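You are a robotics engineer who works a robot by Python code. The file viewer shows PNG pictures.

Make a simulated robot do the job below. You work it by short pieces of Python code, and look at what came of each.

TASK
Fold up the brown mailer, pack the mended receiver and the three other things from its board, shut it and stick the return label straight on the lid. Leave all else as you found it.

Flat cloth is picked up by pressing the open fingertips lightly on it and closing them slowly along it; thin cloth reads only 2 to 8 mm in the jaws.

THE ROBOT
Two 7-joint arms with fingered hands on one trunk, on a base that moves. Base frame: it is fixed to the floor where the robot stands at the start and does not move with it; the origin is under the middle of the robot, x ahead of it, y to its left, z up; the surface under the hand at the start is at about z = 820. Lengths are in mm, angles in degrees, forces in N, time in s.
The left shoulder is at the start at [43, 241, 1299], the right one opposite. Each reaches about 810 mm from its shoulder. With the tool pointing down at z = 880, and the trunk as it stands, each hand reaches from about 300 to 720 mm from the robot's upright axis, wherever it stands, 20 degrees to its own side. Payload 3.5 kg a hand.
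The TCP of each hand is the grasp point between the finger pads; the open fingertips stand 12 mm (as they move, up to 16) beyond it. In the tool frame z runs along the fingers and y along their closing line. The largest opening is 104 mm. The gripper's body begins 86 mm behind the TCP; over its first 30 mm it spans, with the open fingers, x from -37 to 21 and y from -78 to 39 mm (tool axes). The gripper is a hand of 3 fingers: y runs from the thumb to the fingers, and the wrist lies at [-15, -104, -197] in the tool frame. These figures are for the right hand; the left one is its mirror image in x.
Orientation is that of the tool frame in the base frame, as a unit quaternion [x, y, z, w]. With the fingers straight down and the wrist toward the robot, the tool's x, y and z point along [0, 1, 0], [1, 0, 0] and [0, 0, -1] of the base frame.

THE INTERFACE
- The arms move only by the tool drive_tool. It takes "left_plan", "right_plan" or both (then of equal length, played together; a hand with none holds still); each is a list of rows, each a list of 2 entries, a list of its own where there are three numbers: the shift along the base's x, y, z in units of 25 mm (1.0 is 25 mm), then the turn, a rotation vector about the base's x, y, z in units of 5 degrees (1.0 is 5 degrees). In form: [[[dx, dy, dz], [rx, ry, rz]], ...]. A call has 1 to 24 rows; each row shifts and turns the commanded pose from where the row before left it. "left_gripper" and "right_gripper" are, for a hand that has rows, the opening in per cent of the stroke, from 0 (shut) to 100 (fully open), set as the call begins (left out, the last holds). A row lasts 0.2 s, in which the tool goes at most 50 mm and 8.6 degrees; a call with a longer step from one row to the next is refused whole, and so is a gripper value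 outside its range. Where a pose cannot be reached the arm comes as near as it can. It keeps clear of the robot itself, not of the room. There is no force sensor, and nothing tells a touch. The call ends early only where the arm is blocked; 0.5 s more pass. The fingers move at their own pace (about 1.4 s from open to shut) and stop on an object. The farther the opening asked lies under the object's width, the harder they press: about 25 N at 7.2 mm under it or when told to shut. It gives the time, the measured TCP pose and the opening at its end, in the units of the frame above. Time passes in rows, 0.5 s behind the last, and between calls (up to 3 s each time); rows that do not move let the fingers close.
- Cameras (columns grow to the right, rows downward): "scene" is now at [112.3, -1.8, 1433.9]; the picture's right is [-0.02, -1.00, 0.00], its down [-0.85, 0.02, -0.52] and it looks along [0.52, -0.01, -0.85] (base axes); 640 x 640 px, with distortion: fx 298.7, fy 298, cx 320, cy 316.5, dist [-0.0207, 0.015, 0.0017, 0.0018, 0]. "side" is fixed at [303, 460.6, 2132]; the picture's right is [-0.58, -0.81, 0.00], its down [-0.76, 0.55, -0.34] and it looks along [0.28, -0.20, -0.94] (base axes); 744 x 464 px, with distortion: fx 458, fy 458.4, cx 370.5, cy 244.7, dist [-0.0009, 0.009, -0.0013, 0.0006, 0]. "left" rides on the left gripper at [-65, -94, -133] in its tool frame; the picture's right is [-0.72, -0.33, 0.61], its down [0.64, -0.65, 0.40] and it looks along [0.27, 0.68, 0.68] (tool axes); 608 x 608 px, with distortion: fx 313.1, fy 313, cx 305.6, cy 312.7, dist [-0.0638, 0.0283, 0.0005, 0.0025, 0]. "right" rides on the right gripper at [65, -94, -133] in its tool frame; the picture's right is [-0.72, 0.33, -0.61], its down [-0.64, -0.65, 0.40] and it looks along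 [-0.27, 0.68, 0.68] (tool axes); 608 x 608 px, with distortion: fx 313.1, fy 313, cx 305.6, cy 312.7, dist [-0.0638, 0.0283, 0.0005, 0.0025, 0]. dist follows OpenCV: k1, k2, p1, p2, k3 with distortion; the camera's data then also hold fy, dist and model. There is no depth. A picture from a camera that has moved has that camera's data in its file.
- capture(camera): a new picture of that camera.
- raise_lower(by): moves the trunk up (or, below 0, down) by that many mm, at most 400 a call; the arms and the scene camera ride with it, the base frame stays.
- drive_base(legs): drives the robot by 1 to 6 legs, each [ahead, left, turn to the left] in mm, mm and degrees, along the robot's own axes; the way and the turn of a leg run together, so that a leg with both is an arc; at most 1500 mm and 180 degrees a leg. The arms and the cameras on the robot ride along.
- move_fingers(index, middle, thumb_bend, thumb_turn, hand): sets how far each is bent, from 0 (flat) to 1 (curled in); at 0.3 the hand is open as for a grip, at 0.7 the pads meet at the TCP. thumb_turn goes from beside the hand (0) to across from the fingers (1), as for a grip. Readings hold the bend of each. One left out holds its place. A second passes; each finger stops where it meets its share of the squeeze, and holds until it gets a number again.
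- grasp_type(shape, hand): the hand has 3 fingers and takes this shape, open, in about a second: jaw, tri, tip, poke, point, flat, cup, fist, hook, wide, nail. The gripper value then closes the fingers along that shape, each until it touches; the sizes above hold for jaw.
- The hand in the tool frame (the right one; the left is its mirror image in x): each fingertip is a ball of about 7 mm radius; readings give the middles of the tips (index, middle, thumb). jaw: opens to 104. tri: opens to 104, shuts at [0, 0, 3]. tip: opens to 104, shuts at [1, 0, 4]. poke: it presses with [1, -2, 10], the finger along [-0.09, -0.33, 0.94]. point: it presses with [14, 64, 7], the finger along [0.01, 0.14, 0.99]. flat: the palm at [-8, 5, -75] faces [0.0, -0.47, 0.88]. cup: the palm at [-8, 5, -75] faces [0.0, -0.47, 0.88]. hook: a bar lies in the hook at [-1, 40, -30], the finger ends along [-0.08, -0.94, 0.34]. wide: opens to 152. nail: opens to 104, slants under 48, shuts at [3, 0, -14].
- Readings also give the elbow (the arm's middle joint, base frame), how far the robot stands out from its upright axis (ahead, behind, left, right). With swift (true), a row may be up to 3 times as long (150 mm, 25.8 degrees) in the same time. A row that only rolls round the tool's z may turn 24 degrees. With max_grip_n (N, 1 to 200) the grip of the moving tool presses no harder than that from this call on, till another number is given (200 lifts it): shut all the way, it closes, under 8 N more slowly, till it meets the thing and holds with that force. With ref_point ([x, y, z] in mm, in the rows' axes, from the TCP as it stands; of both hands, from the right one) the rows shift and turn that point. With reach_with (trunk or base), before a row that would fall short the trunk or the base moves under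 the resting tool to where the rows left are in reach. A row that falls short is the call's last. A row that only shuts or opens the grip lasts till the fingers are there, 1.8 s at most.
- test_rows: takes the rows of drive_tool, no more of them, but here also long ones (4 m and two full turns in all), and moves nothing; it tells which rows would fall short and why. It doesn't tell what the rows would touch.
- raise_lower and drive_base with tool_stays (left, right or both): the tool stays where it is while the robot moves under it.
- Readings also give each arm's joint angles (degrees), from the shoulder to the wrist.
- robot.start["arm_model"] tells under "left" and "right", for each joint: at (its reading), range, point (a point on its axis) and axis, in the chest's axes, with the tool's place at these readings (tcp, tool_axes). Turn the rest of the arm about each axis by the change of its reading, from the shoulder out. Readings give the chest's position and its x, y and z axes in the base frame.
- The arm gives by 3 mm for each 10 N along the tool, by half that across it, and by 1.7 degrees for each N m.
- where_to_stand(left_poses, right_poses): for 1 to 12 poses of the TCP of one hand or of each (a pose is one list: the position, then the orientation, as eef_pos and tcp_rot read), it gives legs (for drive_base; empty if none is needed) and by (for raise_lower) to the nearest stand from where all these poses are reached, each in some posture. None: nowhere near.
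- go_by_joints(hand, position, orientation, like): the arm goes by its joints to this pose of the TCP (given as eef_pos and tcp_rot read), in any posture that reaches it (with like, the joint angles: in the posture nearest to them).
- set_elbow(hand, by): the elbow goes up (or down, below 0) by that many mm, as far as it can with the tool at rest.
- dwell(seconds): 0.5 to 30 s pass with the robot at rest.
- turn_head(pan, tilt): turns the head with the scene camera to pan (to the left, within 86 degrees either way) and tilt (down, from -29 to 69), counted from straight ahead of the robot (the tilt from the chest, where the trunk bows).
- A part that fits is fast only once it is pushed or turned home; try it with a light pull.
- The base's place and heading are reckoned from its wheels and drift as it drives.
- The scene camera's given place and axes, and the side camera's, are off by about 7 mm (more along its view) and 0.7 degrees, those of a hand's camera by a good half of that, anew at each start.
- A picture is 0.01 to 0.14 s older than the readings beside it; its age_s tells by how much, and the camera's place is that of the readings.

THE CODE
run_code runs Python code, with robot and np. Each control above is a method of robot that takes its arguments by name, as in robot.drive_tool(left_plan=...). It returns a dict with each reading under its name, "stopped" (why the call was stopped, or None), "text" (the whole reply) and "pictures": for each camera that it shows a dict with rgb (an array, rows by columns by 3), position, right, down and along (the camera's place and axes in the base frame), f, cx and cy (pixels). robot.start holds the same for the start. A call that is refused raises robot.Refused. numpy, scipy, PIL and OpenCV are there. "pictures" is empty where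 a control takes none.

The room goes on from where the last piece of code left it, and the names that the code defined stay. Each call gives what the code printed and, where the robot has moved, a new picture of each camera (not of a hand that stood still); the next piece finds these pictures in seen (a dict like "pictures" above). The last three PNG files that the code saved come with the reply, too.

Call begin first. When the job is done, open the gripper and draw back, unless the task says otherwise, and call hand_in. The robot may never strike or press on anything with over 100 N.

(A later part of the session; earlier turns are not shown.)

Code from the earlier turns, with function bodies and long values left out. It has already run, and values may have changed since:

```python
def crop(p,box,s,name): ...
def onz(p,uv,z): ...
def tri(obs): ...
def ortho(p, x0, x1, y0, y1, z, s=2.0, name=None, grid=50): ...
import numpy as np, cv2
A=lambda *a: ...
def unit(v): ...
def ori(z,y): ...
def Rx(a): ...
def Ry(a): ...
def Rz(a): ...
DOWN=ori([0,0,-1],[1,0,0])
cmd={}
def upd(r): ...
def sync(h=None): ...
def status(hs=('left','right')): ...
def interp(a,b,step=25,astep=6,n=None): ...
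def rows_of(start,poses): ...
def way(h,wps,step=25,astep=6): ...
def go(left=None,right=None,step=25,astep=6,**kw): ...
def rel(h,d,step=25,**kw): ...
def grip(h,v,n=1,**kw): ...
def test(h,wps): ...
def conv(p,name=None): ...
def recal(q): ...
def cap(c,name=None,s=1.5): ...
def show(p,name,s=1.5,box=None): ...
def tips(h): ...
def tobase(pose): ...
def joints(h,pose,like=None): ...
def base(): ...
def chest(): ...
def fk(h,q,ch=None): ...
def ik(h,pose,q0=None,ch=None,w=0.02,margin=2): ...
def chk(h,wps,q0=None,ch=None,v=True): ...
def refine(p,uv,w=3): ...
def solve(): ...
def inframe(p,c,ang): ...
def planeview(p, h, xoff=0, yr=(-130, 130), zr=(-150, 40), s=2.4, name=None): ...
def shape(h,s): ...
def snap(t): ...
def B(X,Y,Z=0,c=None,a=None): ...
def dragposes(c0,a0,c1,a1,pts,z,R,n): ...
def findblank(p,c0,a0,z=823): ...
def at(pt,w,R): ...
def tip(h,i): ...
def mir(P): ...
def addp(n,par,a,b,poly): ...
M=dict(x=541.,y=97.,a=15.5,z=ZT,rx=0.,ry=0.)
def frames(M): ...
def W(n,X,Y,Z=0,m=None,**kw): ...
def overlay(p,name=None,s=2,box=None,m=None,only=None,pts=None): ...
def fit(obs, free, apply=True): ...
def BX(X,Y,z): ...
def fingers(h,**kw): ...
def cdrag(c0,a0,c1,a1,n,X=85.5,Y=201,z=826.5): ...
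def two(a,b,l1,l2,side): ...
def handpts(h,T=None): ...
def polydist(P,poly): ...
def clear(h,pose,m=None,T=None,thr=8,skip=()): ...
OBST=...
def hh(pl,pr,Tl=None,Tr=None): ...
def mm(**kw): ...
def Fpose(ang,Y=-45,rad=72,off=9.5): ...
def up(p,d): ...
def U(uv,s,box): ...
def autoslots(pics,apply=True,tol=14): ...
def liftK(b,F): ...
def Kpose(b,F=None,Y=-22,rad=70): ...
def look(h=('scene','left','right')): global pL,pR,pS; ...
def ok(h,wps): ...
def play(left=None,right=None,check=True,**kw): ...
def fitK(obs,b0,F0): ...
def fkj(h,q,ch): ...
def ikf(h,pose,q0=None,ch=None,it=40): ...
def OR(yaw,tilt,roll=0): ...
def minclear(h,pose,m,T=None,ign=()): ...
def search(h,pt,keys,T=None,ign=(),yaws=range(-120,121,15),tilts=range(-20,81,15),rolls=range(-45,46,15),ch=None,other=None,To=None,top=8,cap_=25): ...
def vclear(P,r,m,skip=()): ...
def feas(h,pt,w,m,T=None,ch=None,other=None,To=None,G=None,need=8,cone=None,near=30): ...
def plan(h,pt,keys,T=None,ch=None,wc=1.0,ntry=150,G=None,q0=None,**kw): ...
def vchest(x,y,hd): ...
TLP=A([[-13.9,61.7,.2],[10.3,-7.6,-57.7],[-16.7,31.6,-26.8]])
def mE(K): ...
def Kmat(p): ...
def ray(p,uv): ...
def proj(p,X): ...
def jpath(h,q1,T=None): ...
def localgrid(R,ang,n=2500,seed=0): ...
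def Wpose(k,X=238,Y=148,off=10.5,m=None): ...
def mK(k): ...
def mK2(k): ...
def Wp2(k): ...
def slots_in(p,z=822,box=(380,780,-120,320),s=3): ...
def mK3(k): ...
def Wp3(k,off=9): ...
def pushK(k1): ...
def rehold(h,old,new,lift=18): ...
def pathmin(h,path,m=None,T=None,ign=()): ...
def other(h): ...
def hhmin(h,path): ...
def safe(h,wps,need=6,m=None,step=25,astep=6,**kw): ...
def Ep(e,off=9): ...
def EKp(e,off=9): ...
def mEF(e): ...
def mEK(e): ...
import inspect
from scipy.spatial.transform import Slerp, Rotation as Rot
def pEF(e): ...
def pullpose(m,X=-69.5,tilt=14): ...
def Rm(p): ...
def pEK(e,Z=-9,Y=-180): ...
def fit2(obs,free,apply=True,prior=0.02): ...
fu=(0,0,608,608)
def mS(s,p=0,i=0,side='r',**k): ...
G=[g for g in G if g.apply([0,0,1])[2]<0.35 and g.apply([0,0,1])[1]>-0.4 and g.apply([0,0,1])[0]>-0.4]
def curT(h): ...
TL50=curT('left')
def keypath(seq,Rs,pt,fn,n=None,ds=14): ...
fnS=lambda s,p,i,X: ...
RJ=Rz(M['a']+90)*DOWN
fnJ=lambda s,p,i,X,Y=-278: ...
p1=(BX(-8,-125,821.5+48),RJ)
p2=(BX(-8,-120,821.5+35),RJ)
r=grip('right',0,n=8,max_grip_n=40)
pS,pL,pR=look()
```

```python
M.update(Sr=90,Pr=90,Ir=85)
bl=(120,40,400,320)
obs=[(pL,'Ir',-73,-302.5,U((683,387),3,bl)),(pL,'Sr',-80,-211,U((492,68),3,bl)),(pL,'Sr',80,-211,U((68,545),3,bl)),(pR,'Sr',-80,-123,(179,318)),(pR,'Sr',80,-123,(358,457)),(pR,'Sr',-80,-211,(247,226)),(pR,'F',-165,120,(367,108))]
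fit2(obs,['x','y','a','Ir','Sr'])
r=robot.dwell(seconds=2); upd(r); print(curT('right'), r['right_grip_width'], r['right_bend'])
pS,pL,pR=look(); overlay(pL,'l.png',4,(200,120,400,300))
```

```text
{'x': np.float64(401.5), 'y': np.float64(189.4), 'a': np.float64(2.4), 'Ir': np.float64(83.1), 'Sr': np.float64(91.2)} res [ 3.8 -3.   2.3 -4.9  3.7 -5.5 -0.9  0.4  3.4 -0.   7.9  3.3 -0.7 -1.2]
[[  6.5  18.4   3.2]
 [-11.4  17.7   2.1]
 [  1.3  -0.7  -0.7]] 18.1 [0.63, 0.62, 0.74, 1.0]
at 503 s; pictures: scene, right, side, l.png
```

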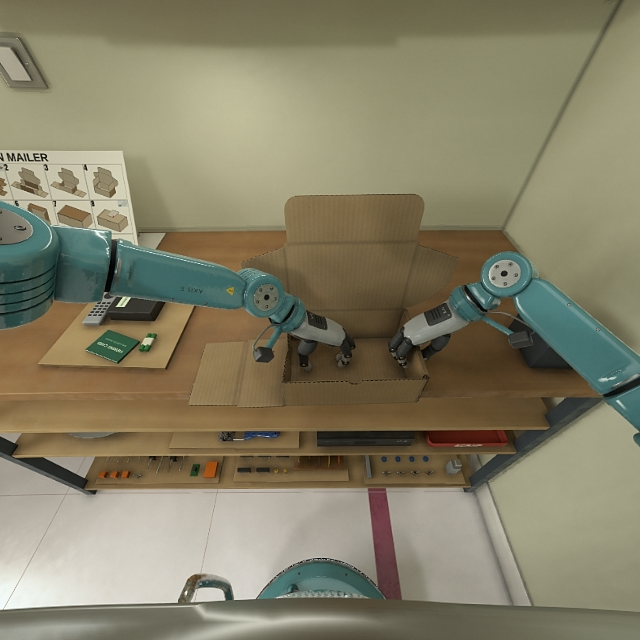

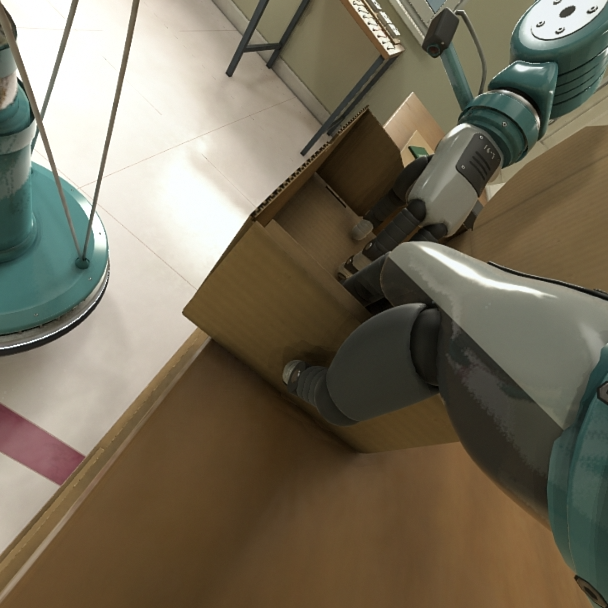

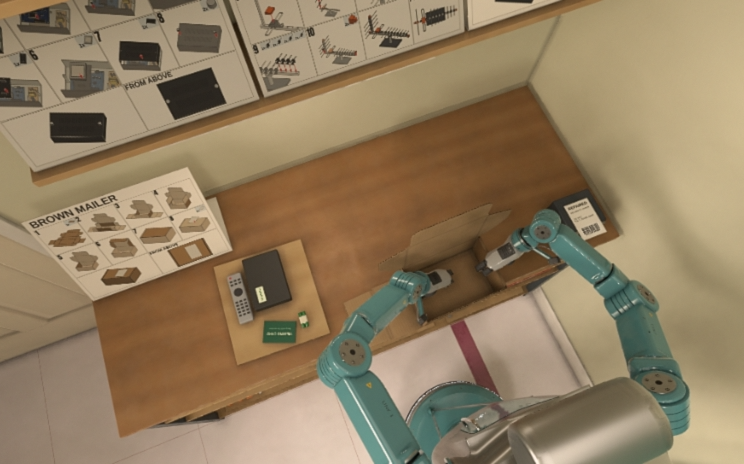

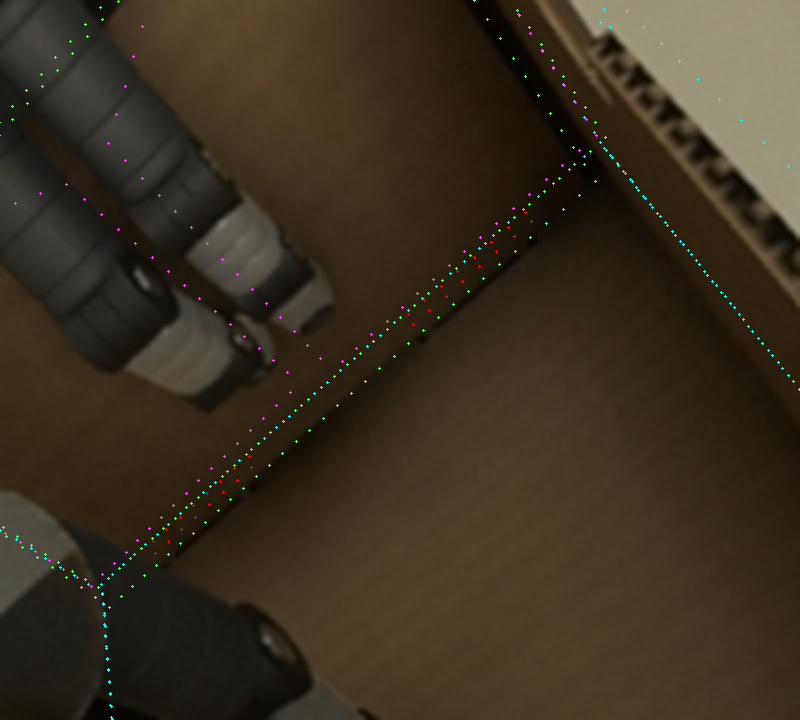

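```python
r=robot.dwell(seconds=1.5); upd(r); print(curT('right'), r['right_grip_width'], r['right_bend'])
r=grip('right',60,n=6)
pS,pL,pR=look(); show(pL,'l.png',4,(200,120,400,300)); show(pS,'s.png',4,(300,220,550,420))
```

```text
[[  4.9  18.1   3. ]
 [-10.9  18.4   2.8]
 [  1.3  -0.7  -0.7]] 17.1 [0.63, 0.62, 0.74, 1.0]
right p [395.5  67.8 857.1] z [ 0.  0. -1.] y [-0.04  1.    0.  ] err [-1.9 -1.   0.6] [ 0.  -0.1  0.1] w 62.8 jaw q [49, 36, -39, 87, 83, -83, -61] elb [ 164. -154. 1017.]
at 508 s; pictures: scene, right, side, l.png, s.png
```

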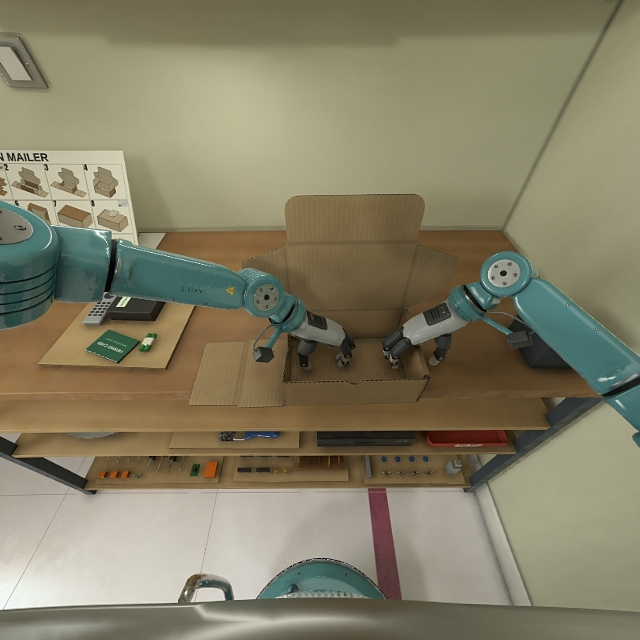

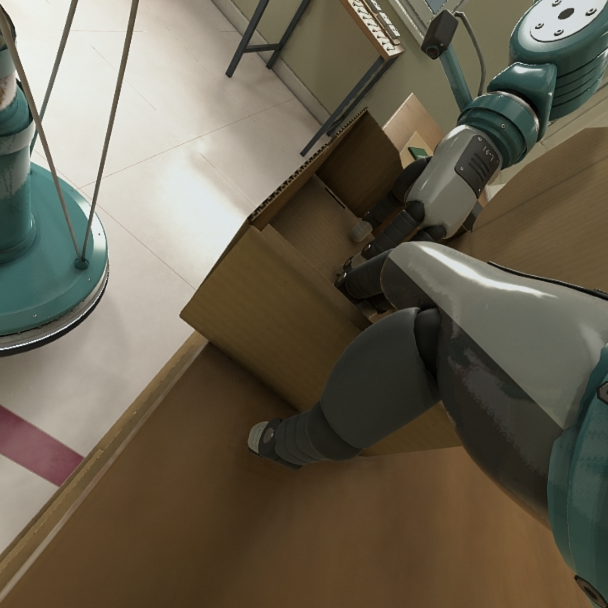

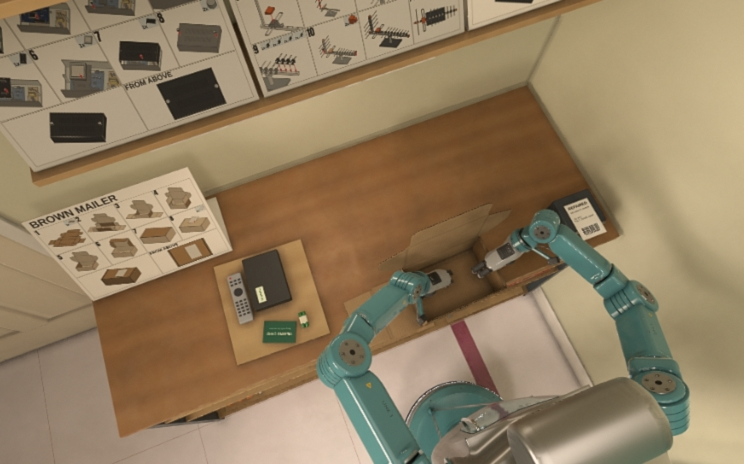

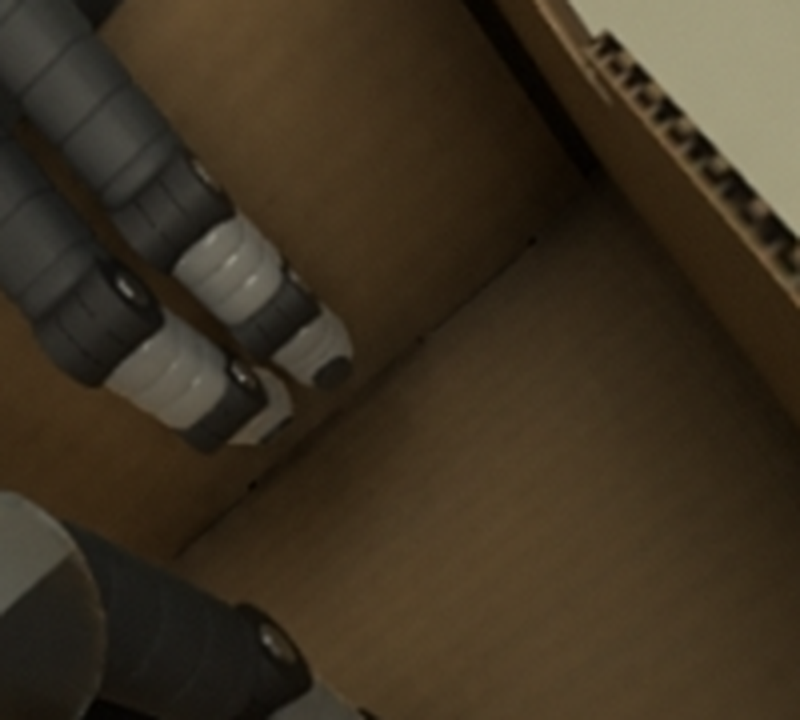

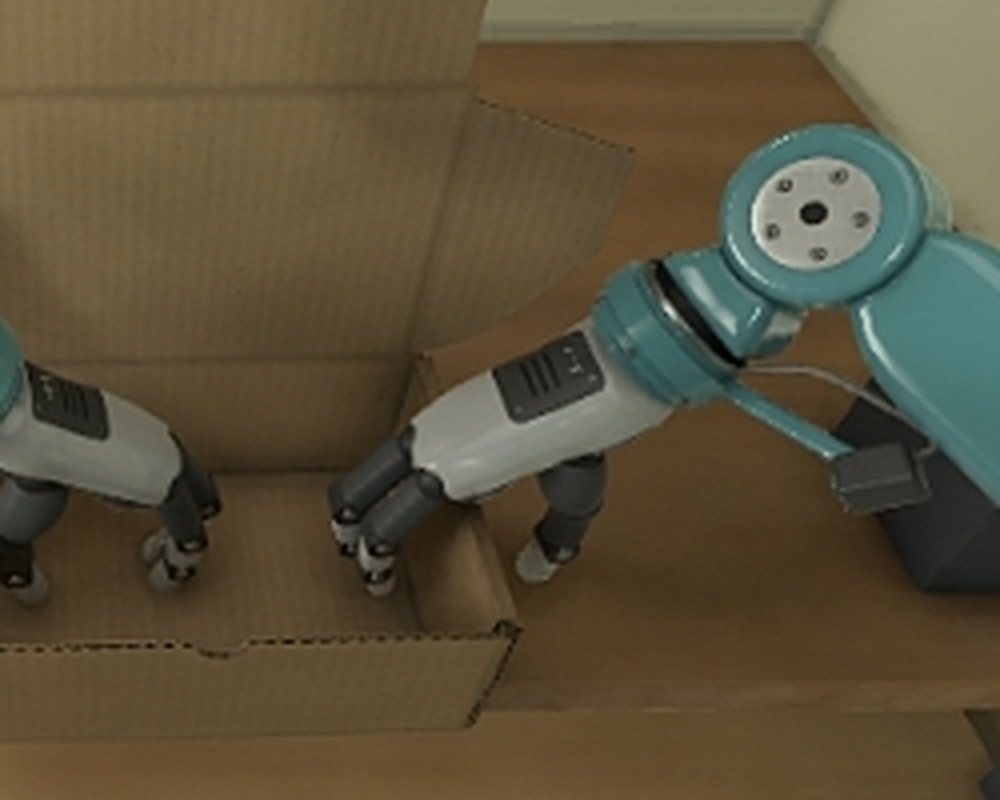

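```python
M.update(Sr=90,Pr=90,Ir=90,eFr=90,eKr=90)
r=go(right=up(cmd['right'],np.array([0,0,85])),step=20)
r=go(left=up(cmd['left'],np.array([0,0,115])),step=20)
pS,pL,pR=look(); show(pL,'l.png',1.5); show(pR,'r.png',1.5); overlay(pS,'s.png',3,(180,180,560,450))
```

```text
right p [397.1  68.  939.9] z [ 0.  0. -1.] y [-0.04  1.    0.  ] err [-0.3 -0.8 -1.6] [ 0.  -0.1  0.1] w 62.8 jaw q [56, 37, -37, 92, 87, -91, -52] elb [ 181. -159. 1044.]
left p [404.9 241.1 947.8] z [ 0.   -0.02 -1.  ] y [ 0.18 -0.98  0.02] err [0.9 0.3 2.3] [ 0.1  0.1 -0.1] w 52.2 jaw q [112, 20, -120, 91, -56, 30, 150] elb [ 263.  567. 1252.]
at 511 s; pictures: scene, right, left, side, l.png, r.png, s.png
```

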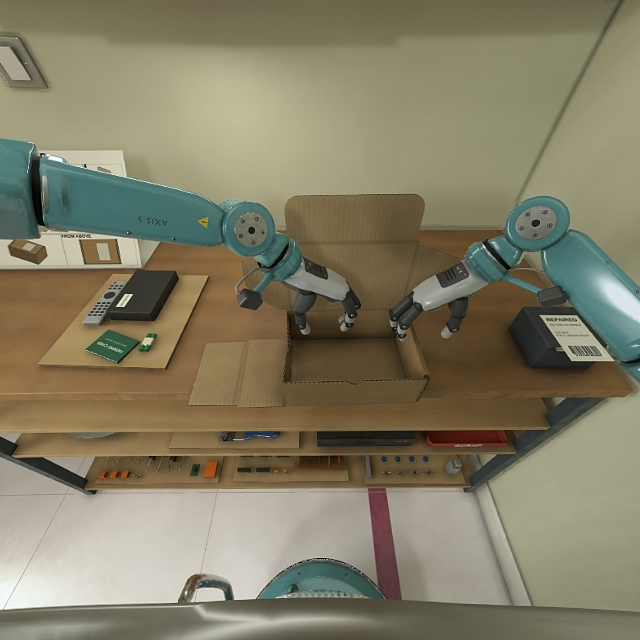

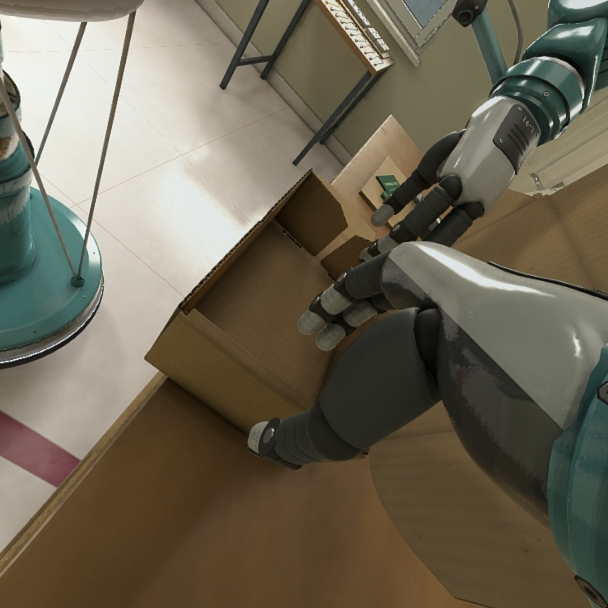

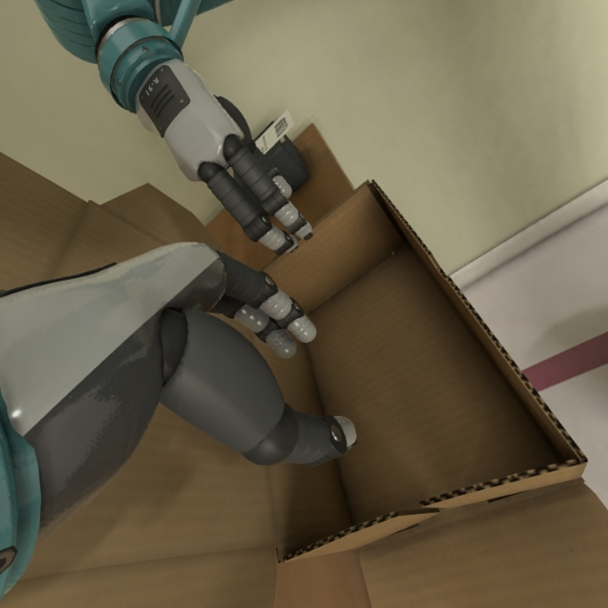

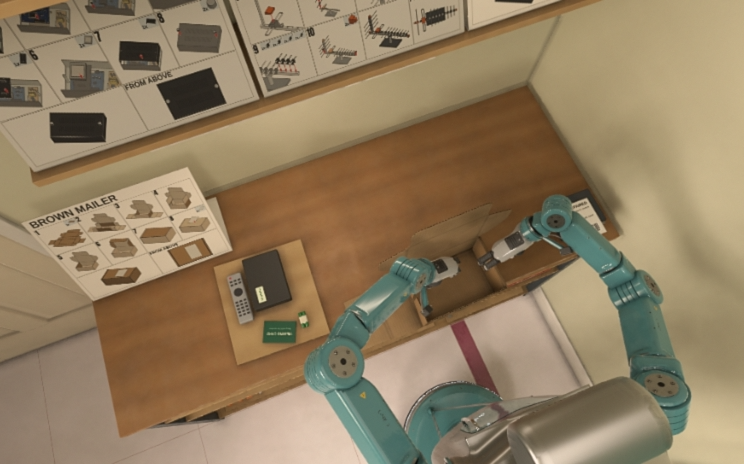

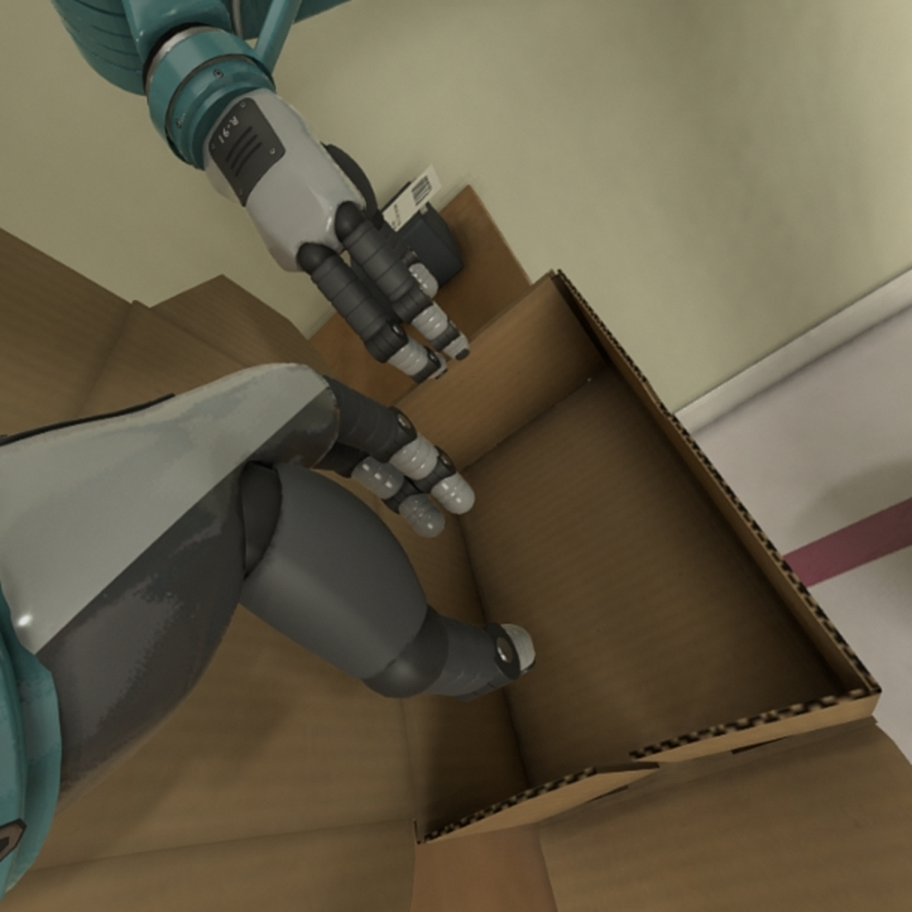

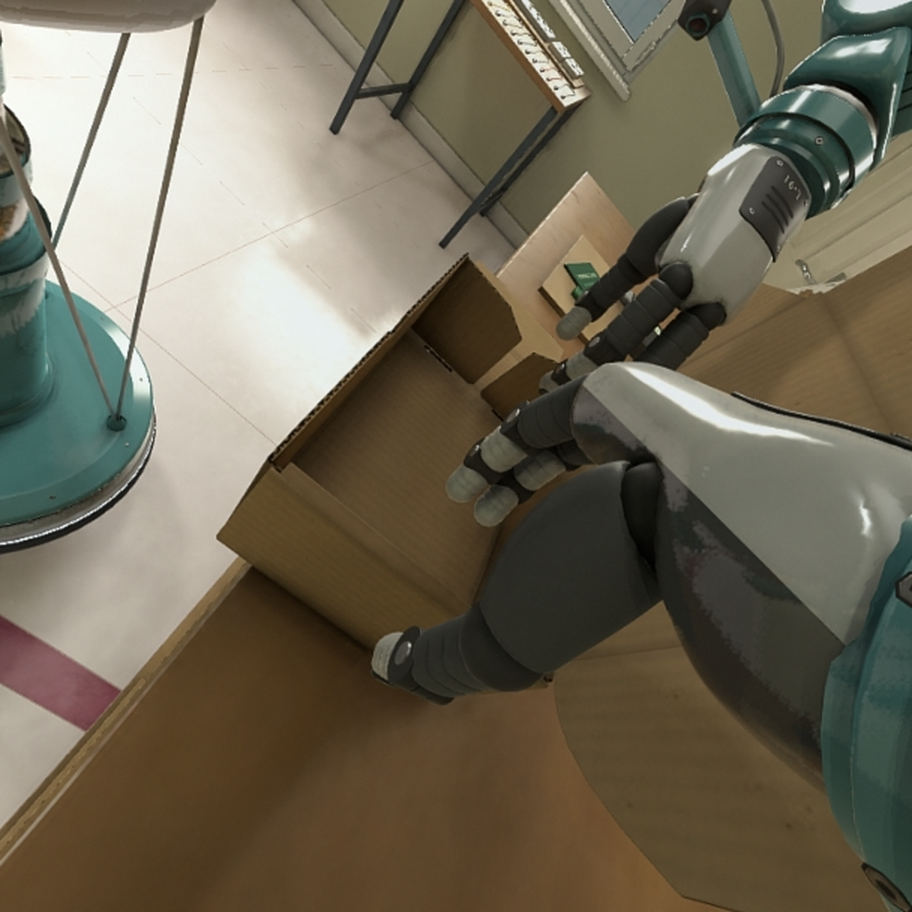

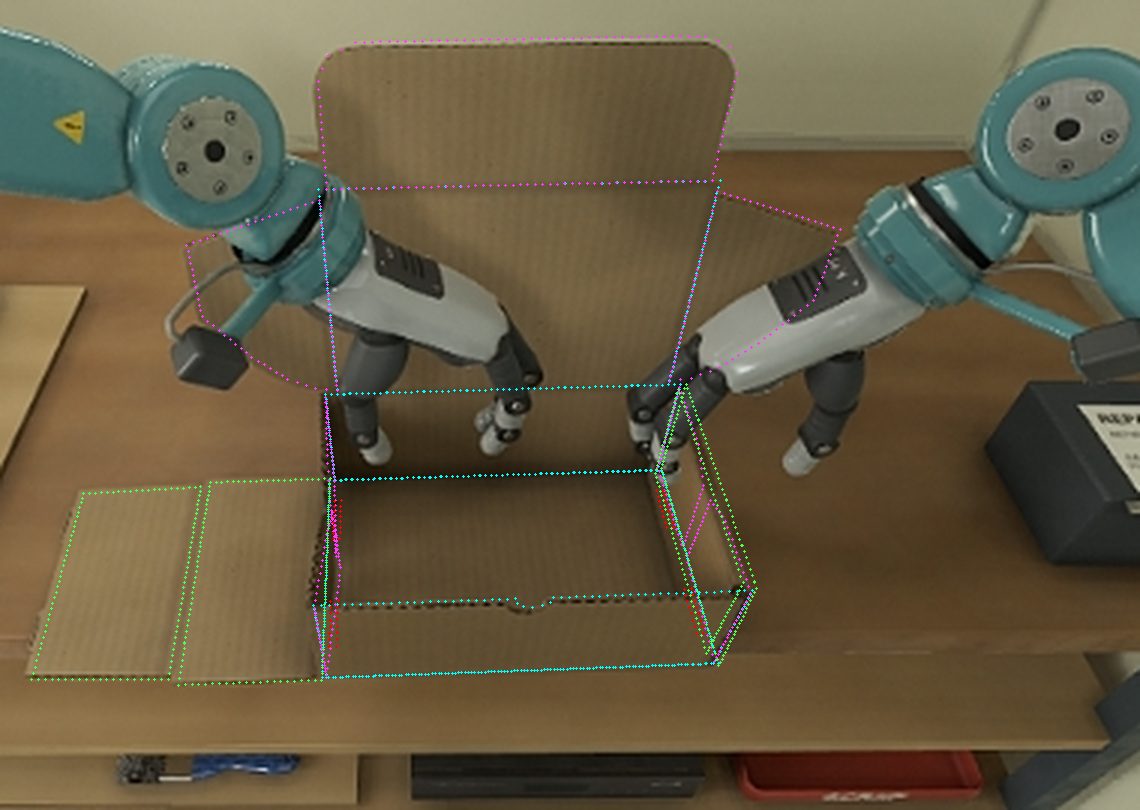

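```python
b=(180,180,560,450)
obs=[(pL,'F',-165,-120,U((556,271),1.5,fu)),(pL,'F',-165,120,U((879,690),1.5,fu)),(pL,'base',-78.5,121,U((876,718),1.5,fu)),
(pR,'F',-165,120,U((467,255),1.5,fu)),(pR,'F',-165,-120,U((272,460),1.5,fu)),(pR,'Sr',-80,-123,U((218,539),1.5,fu)),
(pS,'Il',-73,302.5,U((27,675),3,b)),(pS,'Il',73,302.5,U((77,493),3,b)),(pS,'base',-78.5,-123,U((712,663),3,b))]
fit2(obs,['x','y','a','F'])
mirR=lambda R_: ori(R_.apply([0,0,1])*[1,-1,1],R_.apply([0,1,0])*[1,-1,1])
# left hand out to the left, right hand to hold
pLout=(np.array([385,400,990.]),cmd['left'][1])
print(pathmin('left',way('left',[pLout]),T=TL50))
r=go(left=pLout,step=30)
r=grip('right',50,n=2); TR50=curT('right'); print(TR50)
hR=(BX(5,-44,830.5),Rz(M['a']+82)*Ry(-1)*DOWN)
print(clear('right',hR,M,TR50,thr=20), pathmin('right',way('right',[up(hR,105),up(hR,12)]),T=TR50))
for i in (0,20,40): print(clear('right',hR,mS(90,90,i,'l'),TR50,thr=30))
```

```text
{'x': np.float64(401.7), 'y': np.float64(192.4), 'a': np.float64(1.6), 'F': np.float64(88.1)} res [ 3.3 -0.6  1.6 -0.3 -0.3 -0.3  2.5  1.   1.6  3.7 -0.5 -0.5  0.1 -0.6  1.8 -1.2  0.1  0.8]
(40, '')
left p [383.4 399.1 991.4] z [ 0.   -0.02 -1.  ] y [ 0.18 -0.98  0.02] err [-1.6 -0.9  1.4] [-0.2  0.2  0.1] w 52.3 jaw q [118, 49, -119, 104, -53, 43, 136] elb [ 186.  695. 1257.]
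right p [397.   68.3 941.3] z [ 0.  0. -1.] y [-0.04  1.    0.  ] err [-0.4 -0.5 -0.2] [ 0.  -0.1  0.1] w 51.0 jaw q [56, 37, -37, 93, 87, -91, -52] elb [ 180. -159. 1047.]
[[  6.1  32.9   4.1]
 [-10.7  33.7   4.2]
 [ -0.2 -34.2   2.8]]
{'base:index': -3, 'base:middle': -3, 'base:thumb': -3, 'Ir:thumbP': 18, 'Ir:thumb': 18, 'table:index': 0, 'table:middle': 0, 'table:thumb': 0} (9, 'base:index')
{'base:index': -3, 'base:middle': -3, 'base:thumbP': 23, 'base:thumb': -3, 'eFr:thumbB': 28, 'eFr:thumbP': 21, 'eFr:thumb': 21, 'eKr:thumbB': 28, 'eKr:thumbP': 22, 'eKr:thumb': 22, 'Sr:thumbP': 24, 'Sr:thumb': 24, 'Sr:flange': 26, 'Pr:thumbB': 28, 'Pr:flange': 25, 'Ir:thumbB': 25, 'Ir:thumbP': 18, 'Ir:thumb': 18, 'Ir:flange': 25, 'Wr:wrist': 28, 'table:index': 0, 'table:middle': 0, 'table:thumbP': 26, 'table:thumb': 0}
{'base:index': -3, 'base:middle': -3, 'base:thumbP': 23, 'base:thumb': -3, 'Il:indexP': 27, 'Il:index': 27, 'Il:middleP': 25, 'Il:middle': 25, 'eFr:thumbB': 28, 'eFr:thumbP': 21, 'eFr:thumb': 21, 'eKr:thumbB': 28, 'eKr:thumbP': 22, 'eKr:thumb': 22, 'Sr:thumbP': 24, 'Sr:thumb': 24, 'Sr:flange': 26, 'Pr:thumbB': 28, 'Pr:flange': 25, 'Ir:thumbB': 25, 'Ir:thumbP': 18, 'Ir:thumb': 18, 'Ir:flange': 25, 'Wr:wrist': 28, 'table:index': 0, 'table:middle': 0, 'table:thumbP': 26, 'table:thumb': 0}
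{'base:index': -3, 'base:middle': -3, 'base:thumbP': 23, 'base:thumb': -3, 'eFr:thumbB': 28, 'eFr:thumbP': 21, 'eFr:thumb': 21, 'eKr:thumbB': 28, 'eKr:thumbP': 22, 'eKr:thumb': 22, 'Sr:thumbP': 24, 'Sr:thumb': 24, 'Sr:flange': 26, 'Pr:thumbB': 28, 'Pr:flange': 25, 'Ir:thumbB': 25, 'Ir:thumbP': 18, 'Ir:thumb': 18, 'Ir:flange': 25, 'Wr:wrist': 28, 'table:index': 0, 'table:middle': 0, 'table:thumbP': 26, 'table:thumb': 0}
at 515 s; pictures: scene, right, left, side
```

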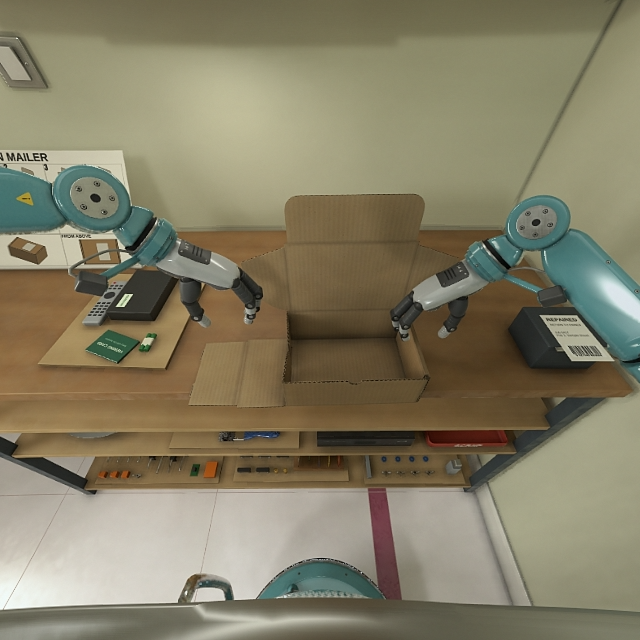

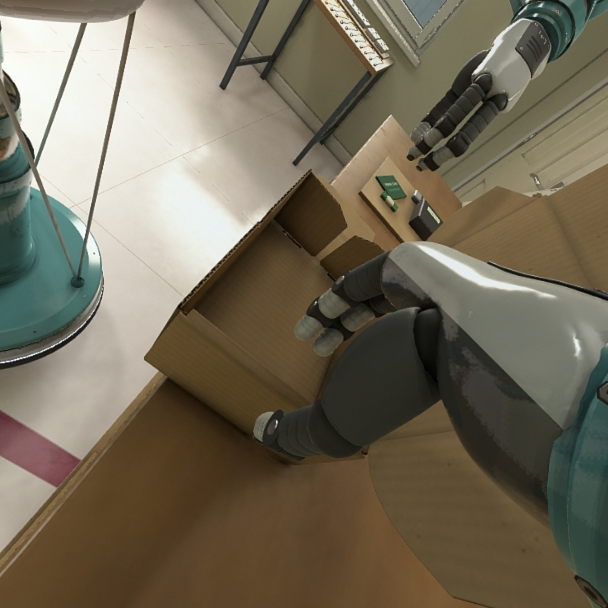

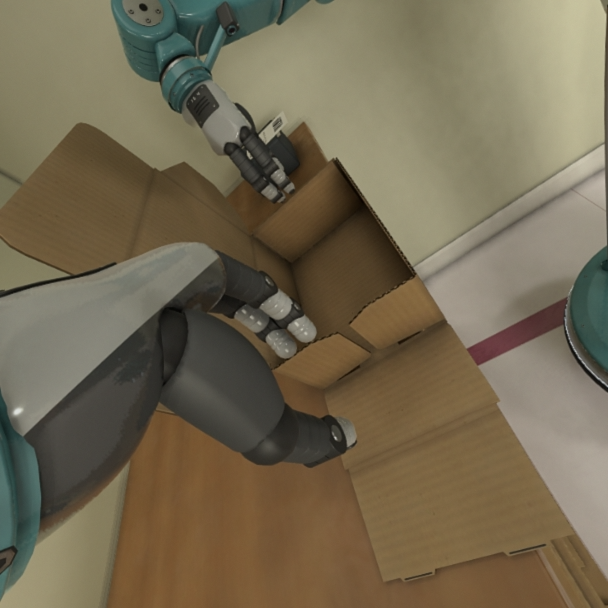

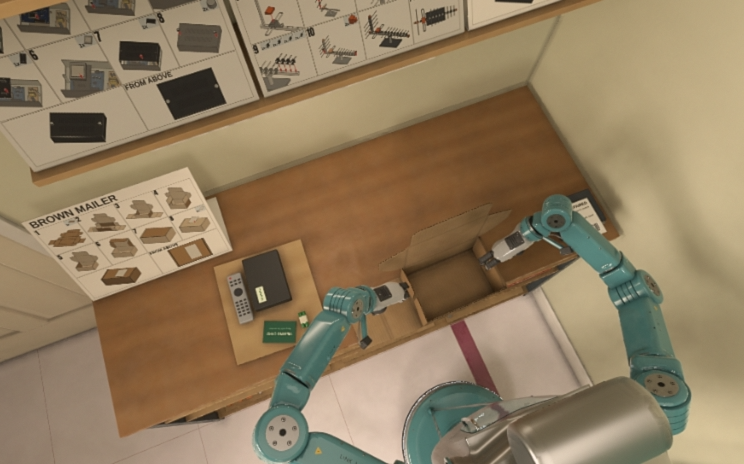

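```python
hR=(BX(5,-47,830),Rz(M['a']+82)*Ry(-1)*DOWN)
r=go(right=[up(hR,108),up(hR,14)],step=25); r=go(right=hR,step=7)
r=shape('left','point'); r=robot.dwell(seconds=1.5); upd(r); print(curT('left'),TLP)
pS,pL,pR=look(); ortho(pL,280,500,300,600,820,3,'o.png',20)
fnL=lambda s,p,i,X,Y=283:(W('Il',X,Y,-9,m=mS(s,p,i,'l')),mS(s,p,i,'l'))
seqL=[(0,0,0,-63),(12,0,0,-61),(35,5,5,-52),(60,8,8,-44),(90,10,8,-38),(90,35,25,-36),(90,65,30,-35),(90,90,30,-35)]
keys=[fnL(*s) for s in seqL]
GL=Rot.concatenate([mirR(g) for g in G])
RsL=plan('left',TLP[0],keys,T=TLP,G=GL,need=4,other=cmd['right'],To=TR50,ntry=300)
```

```text
right p [406.5 144.8 842.7] z [ 0.    0.02 -1.  ] y [0.11 0.99 0.02] err [-1.5 -0.8 -1.3] [ 0.   0.1 -0. ] w 51.0 jaw q [49, 27, -43, 88, 73, -75, -47] elb [ 177. -114. 1000.]
right p [407.  145.7 835.8] z [ 0.    0.01 -1.  ] y [0.11 0.99 0.01] err [-1.   0.2  5.8] [-0.3  0.  -0. ] w 52.1 jaw q [48, 27, -44, 86, 73, -75, -48] elb [ 177. -114.  997.]
point [[-12.5, 63.8, 0.1], [9.9, -7.8, -51.5], [-19.7, 33.0, -26.2]] [0.28, 0.96, 1.0, 0.63] 0.1
[[-13.   62.9  -0.4]
 [ 10.   -7.8 -56.6]
 [-17.6  30.3 -27.6]] [[-13.9  61.7   0.2]
 [ 10.3  -7.6 -57.7]
 [-16.7  31.6 -26.8]]
454 294 | 629 300 | 1175 300 | 1592 300 | 2035 300 | 1891 300 | 1083 300 | 313 272 | 
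z [ 0.22 -0.95  0.2 ] y [-0.25 -0.26 -0.94] cl 16 [56, 67, -86, 85, -23, 59, -100]
z [ 0.15 -0.98  0.13] y [-0.26 -0.16 -0.95] cl 17 [69, 70, -94, 90, -28, 59, -92]
z [ 0.22 -0.95  0.2 ] y [-0.25 -0.26 -0.94] cl 21 [77, 74, -96, 101, -24, 54, -84]
z [ 0.29 -0.96  0.01] y [-0.24 -0.09 -0.97] cl 27 [94, 70, -99, 117, -49, 41, -44]
z [ 0.1  -0.96 -0.26] y [-0.3   0.22 -0.93] cl 33 [98, 45, -90, 108, -64, 59, -20]
z [ 0.1  -0.87 -0.49] y [-0.15  0.47 -0.87] cl 24 [105, 29, -98, 107, -79, 60, -5]
z [ 0.16 -0.7  -0.7 ] y [-0.28  0.64 -0.71] cl 29 [104, 13, -102, 94, -80, 70, 7]
z [ 0.19 -0.53 -0.83] y [-0.25  0.79 -0.56] cl 22 [104, 2, -108, 87, -83, 76, 11]
at 521 s; pictures: scene, right, left, side, o.png
```

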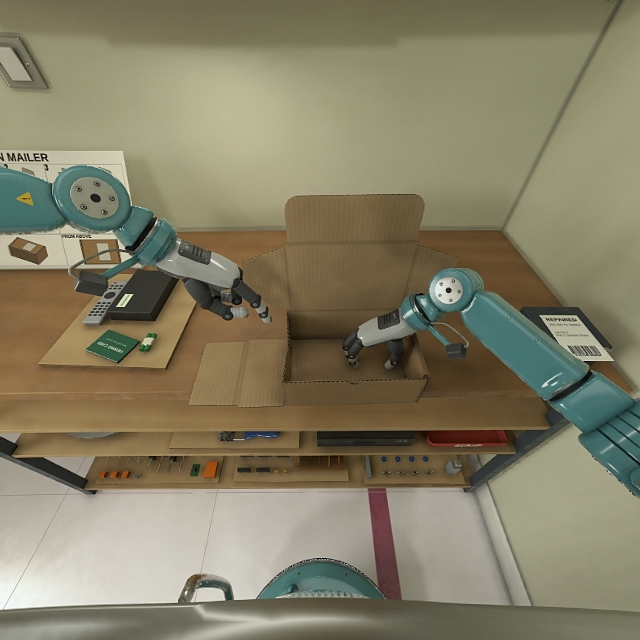

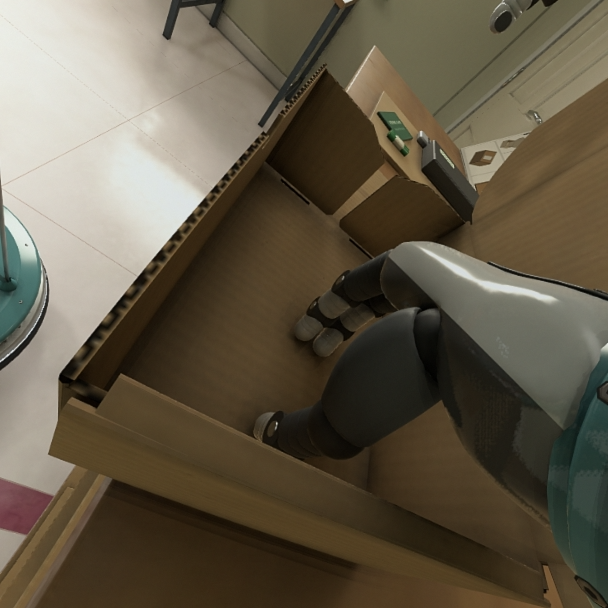

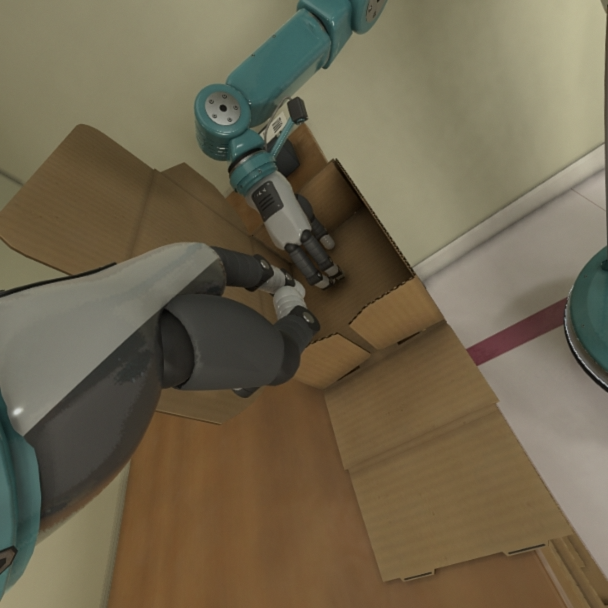

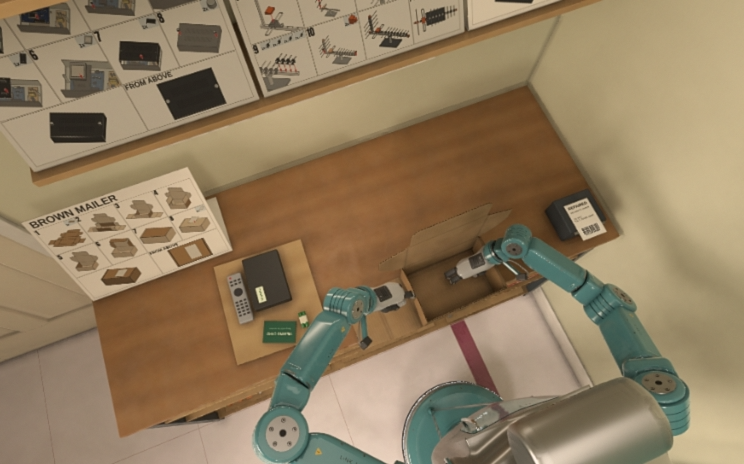

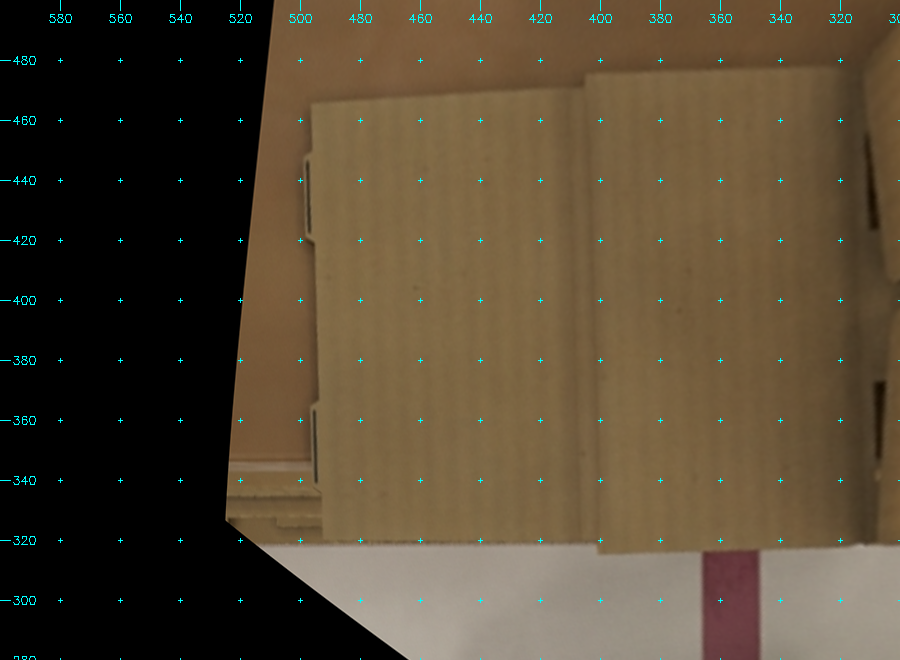

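```python
OBST['table']=((345,-360,785),(945,1150,820))
pathL,msL=keypath(seqL,RsL,TLP[0],fnL,ds=12)
for p,m in list(zip(pathL,msL))[::4]:
    c={k:v for k,v in clear('left',p,m,TLP,thr=14).items() if k!='Il:index'}
    print(np.round(p[0]),round(m['Sl']),round(m['Pl']),round(m['Il']),c,hh(p,cmd['right'],TLP,TR50)[0])
pre=up(pathL[0],np.array([0,0,-8])); pre2=up(pre,np.array([-35,0,0])); pre3=up(pre2,np.array([10,0,80]))
print(pathmin('left',way('left',[pre3,pre2])), ok('left',[pre3,pre2,pre]+pathL[::4]))
_=chk('left',[pre3,pre2,pre]+pathL[::8])
```

```text
[333. 487. 874.] 0 0 0 {'Il:thumb': 11, 'table:index': 7, 'table:thumb': 11} 282
[337. 480. 919.] 15 1 1 {'Il:thumb': 10} 272
[342. 468. 960.] 28 4 4 {} 258
[347. 440. 995.] 42 6 6 {} 239
[ 353.  398. 1023.] 56 8 8 {} 213
[ 359.  350. 1039.] 71 9 8 {} 180
[ 364.  298. 1043.] 86 10 8 {} 142
[ 362.  248. 1027.] 90 25 18 {} 103
[364. 210. 987.] 90 50 28 {} 68
[368. 194. 933.] 90 82 30 {} 43
(15, 'Il:index') True
left [308. 487. 946.] ep 0 er 0 [76, 79, -101, 101, -21, 55, -94] elb [  52.  778. 1158.] wr [ 276.  700. 1008.]
left [298. 487. 866.] ep 0 er 0 [64, 71, -102, 91, -15, 54, -108] elb [  75.  764. 1123.] wr [266. 700. 928.]
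left [333. 487. 866.] ep 0 er 0 [66, 66, -101, 83, -14, 57, -106] elb [  98.  752. 1114.] wr [301. 700. 928.]
left [333. 487. 874.] ep 0 er 0 [67, 67, -101, 85, -15, 57, -105] elb [  95.  755. 1118.] wr [301. 700. 936.]
left [342. 468. 960.] ep 0 er 0 [79, 73, -99, 98, -23, 56, -87] elb [  82.  768. 1154.] wr [ 315.  679. 1026.]
left [ 353.  398. 1023.] ep 0 er 0 [95, 72, -102, 116, -43, 42, -52] elb [  96.  765. 1184.] wr [ 309.  595. 1120.]
left [ 364.  298. 1043.] ep 0 er 0 [110, 47, -107, 110, -53, 49, -28] elb [ 196.  691. 1237.] wr [ 356.  467. 1190.]
left [364. 210. 987.] ep 0 er 0 [117, 17, -115, 101, -68, 53, -2] elb [ 258.  553. 1282.] wr [ 346.  304. 1189.]
at 521 s; pictures: scene, side
```

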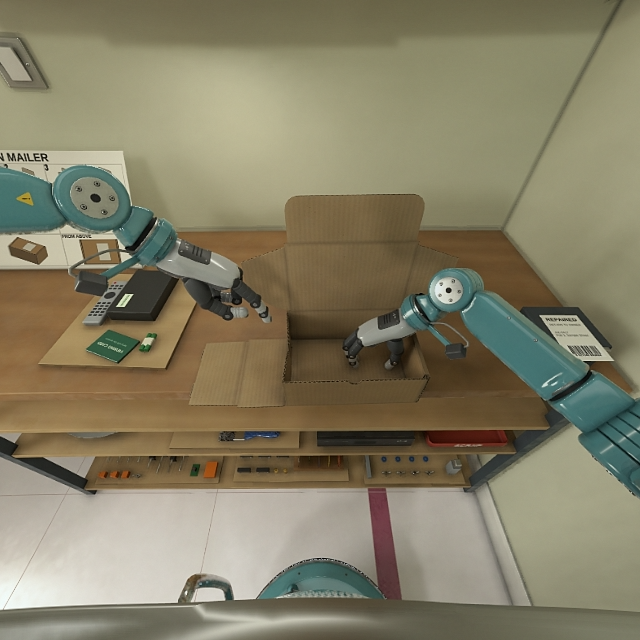

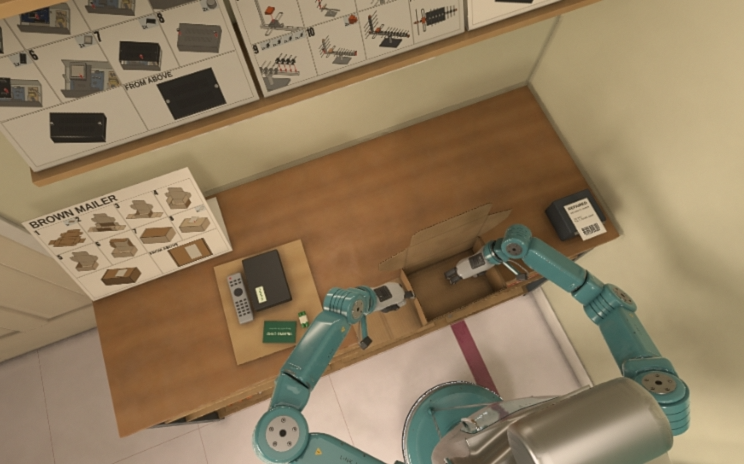

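```python
mid=(np.array([335,480,1000.]),ori((-0.2,-0.7,-0.68),(0.95,-0.25,0)))
pre3=up(pre2,np.array([10,0,100]))
wp=way('left',[mid,pre3,pre2],step=25,astep=8)
_=chk('left',wp[::4]); print(pathmin('left',wp))
r=safe('left',[mid,pre3,pre2],need=8,step=25,astep=8)
r=go(left=pre,step=10)
pS,pL,pR=look(); overlay(pS,'s.png',4,(80,300,330,460))
```

```text
left [380. 408. 991.] ep 0 er 0 [118, 51, -120, 104, -50, 41, 139] elb [ 175.  707. 1255.] wr [ 376.  527. 1180.]
left [360. 440. 995.] ep 0 er 0 [119, 64, -124, 109, -43, 36, 153] elb [ 124.  748. 1236.] wr [ 344.  595. 1155.]
left [340. 472. 999.] ep 0 er 0 [130, 76, -140, 115, -38, 28, 170] elb [  62.  776. 1225.] wr [ 292.  647. 1130.]
left [330. 481. 994.] ep 15 er 6 [125, 74, -145, 107, -14, 33, 170] elb [  75.  772. 1221.] wr [ 300.  676. 1085.]
left [323. 483. 985.] ep 34 er 14 [113, 70, -145, 102, 9, 38, 170] elb [  96.  765. 1203.] wr [ 290.  684. 1019.]
left [316. 485. 977.] ep 57 er 22 [104, 72, -145, 112, 32, 29, 170] elb [  84.  770. 1183.] wr [230. 650. 977.]
left [309. 487. 968.] ep 0 er 0 [90, 80, -113, 103, 159, -55, 82] elb [  52.  780. 1174.] wr [ 281.  699. 1035.]
left [302. 487. 906.] ep 0 er 0 [69, 75, -101, 97, 162, -54, 79] elb [  63.  772. 1142.] wr [270. 700. 968.]
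(15, 'Il:index')
left hand would fall short: row 9, 10, 11, 12, 13, 14, 15, 16, 17, 18, 19, 20, 21, 22, 23, 24 (row 9: joint 3, 7 at its end (1 is at the shoulder); short by 4.0 mm and 6.0 degrees; another posture of the arm reaches the last pose; with reach_with the robot looks for a place from which the rows are in reach)
Traceback (most recent call last):
  File "code120", line 5, in <module>
    r=safe('left',[mid,pre3,pre2],need=8,step=25,astep=8)
  File "code74", line 10, in safe
    return play(**{h:path},**kw)
  File "code45", line 12, in play
    if v is not None and (len(v)>1 and np.linalg.norm(A(v[-1][0])-cmd[h][0])>0 or len(v)>3) and not ok(h,list(v)): raise RuntimeError('would fall short')
                                                                                                                   ^^^^^^^^^^^^^^^^^^^^^^^^^^^^^^^^^^^^^^
RuntimeError: would fall short
at 521 s; pictures: scene, side
```

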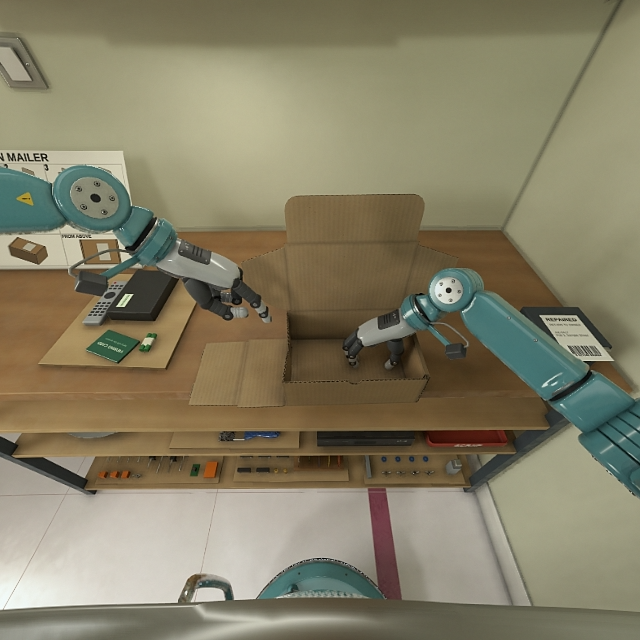

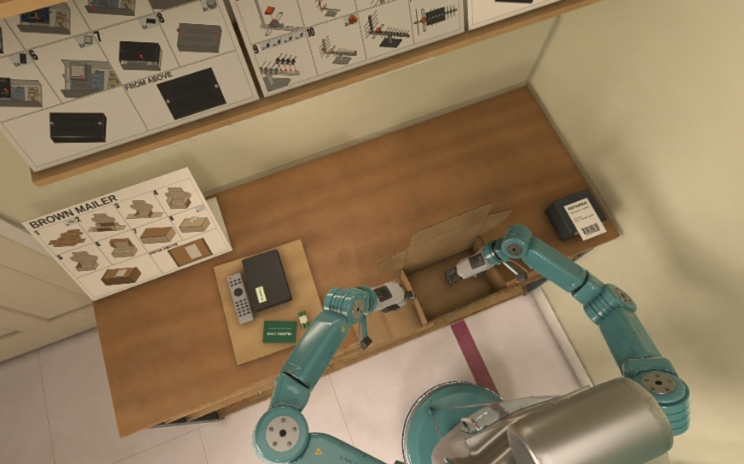

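```python
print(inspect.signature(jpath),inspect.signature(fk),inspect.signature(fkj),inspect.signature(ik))
q0=np.array([118,49,-119,104,-53,43,136.])
o=ikf('left',pre3,q0=np.array([80,79,-105,101,-21,55,-94.])); print(np.round(o[0]),o[1])
try:
    jp=jpath('left',o[0]); print(len(jp),type(jp[0]))
except Exception as e: print(e)
x=fk('left',q0); print(type(x),[type(v) for v in x], x[0])
```

```text
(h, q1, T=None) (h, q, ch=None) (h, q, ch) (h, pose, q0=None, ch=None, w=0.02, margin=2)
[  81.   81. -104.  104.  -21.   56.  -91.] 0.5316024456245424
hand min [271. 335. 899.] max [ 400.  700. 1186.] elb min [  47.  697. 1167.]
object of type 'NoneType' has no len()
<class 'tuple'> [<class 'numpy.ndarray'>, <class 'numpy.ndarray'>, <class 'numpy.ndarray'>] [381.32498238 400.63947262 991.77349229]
at 521 s; pictures: none, as the robot has not moved
```

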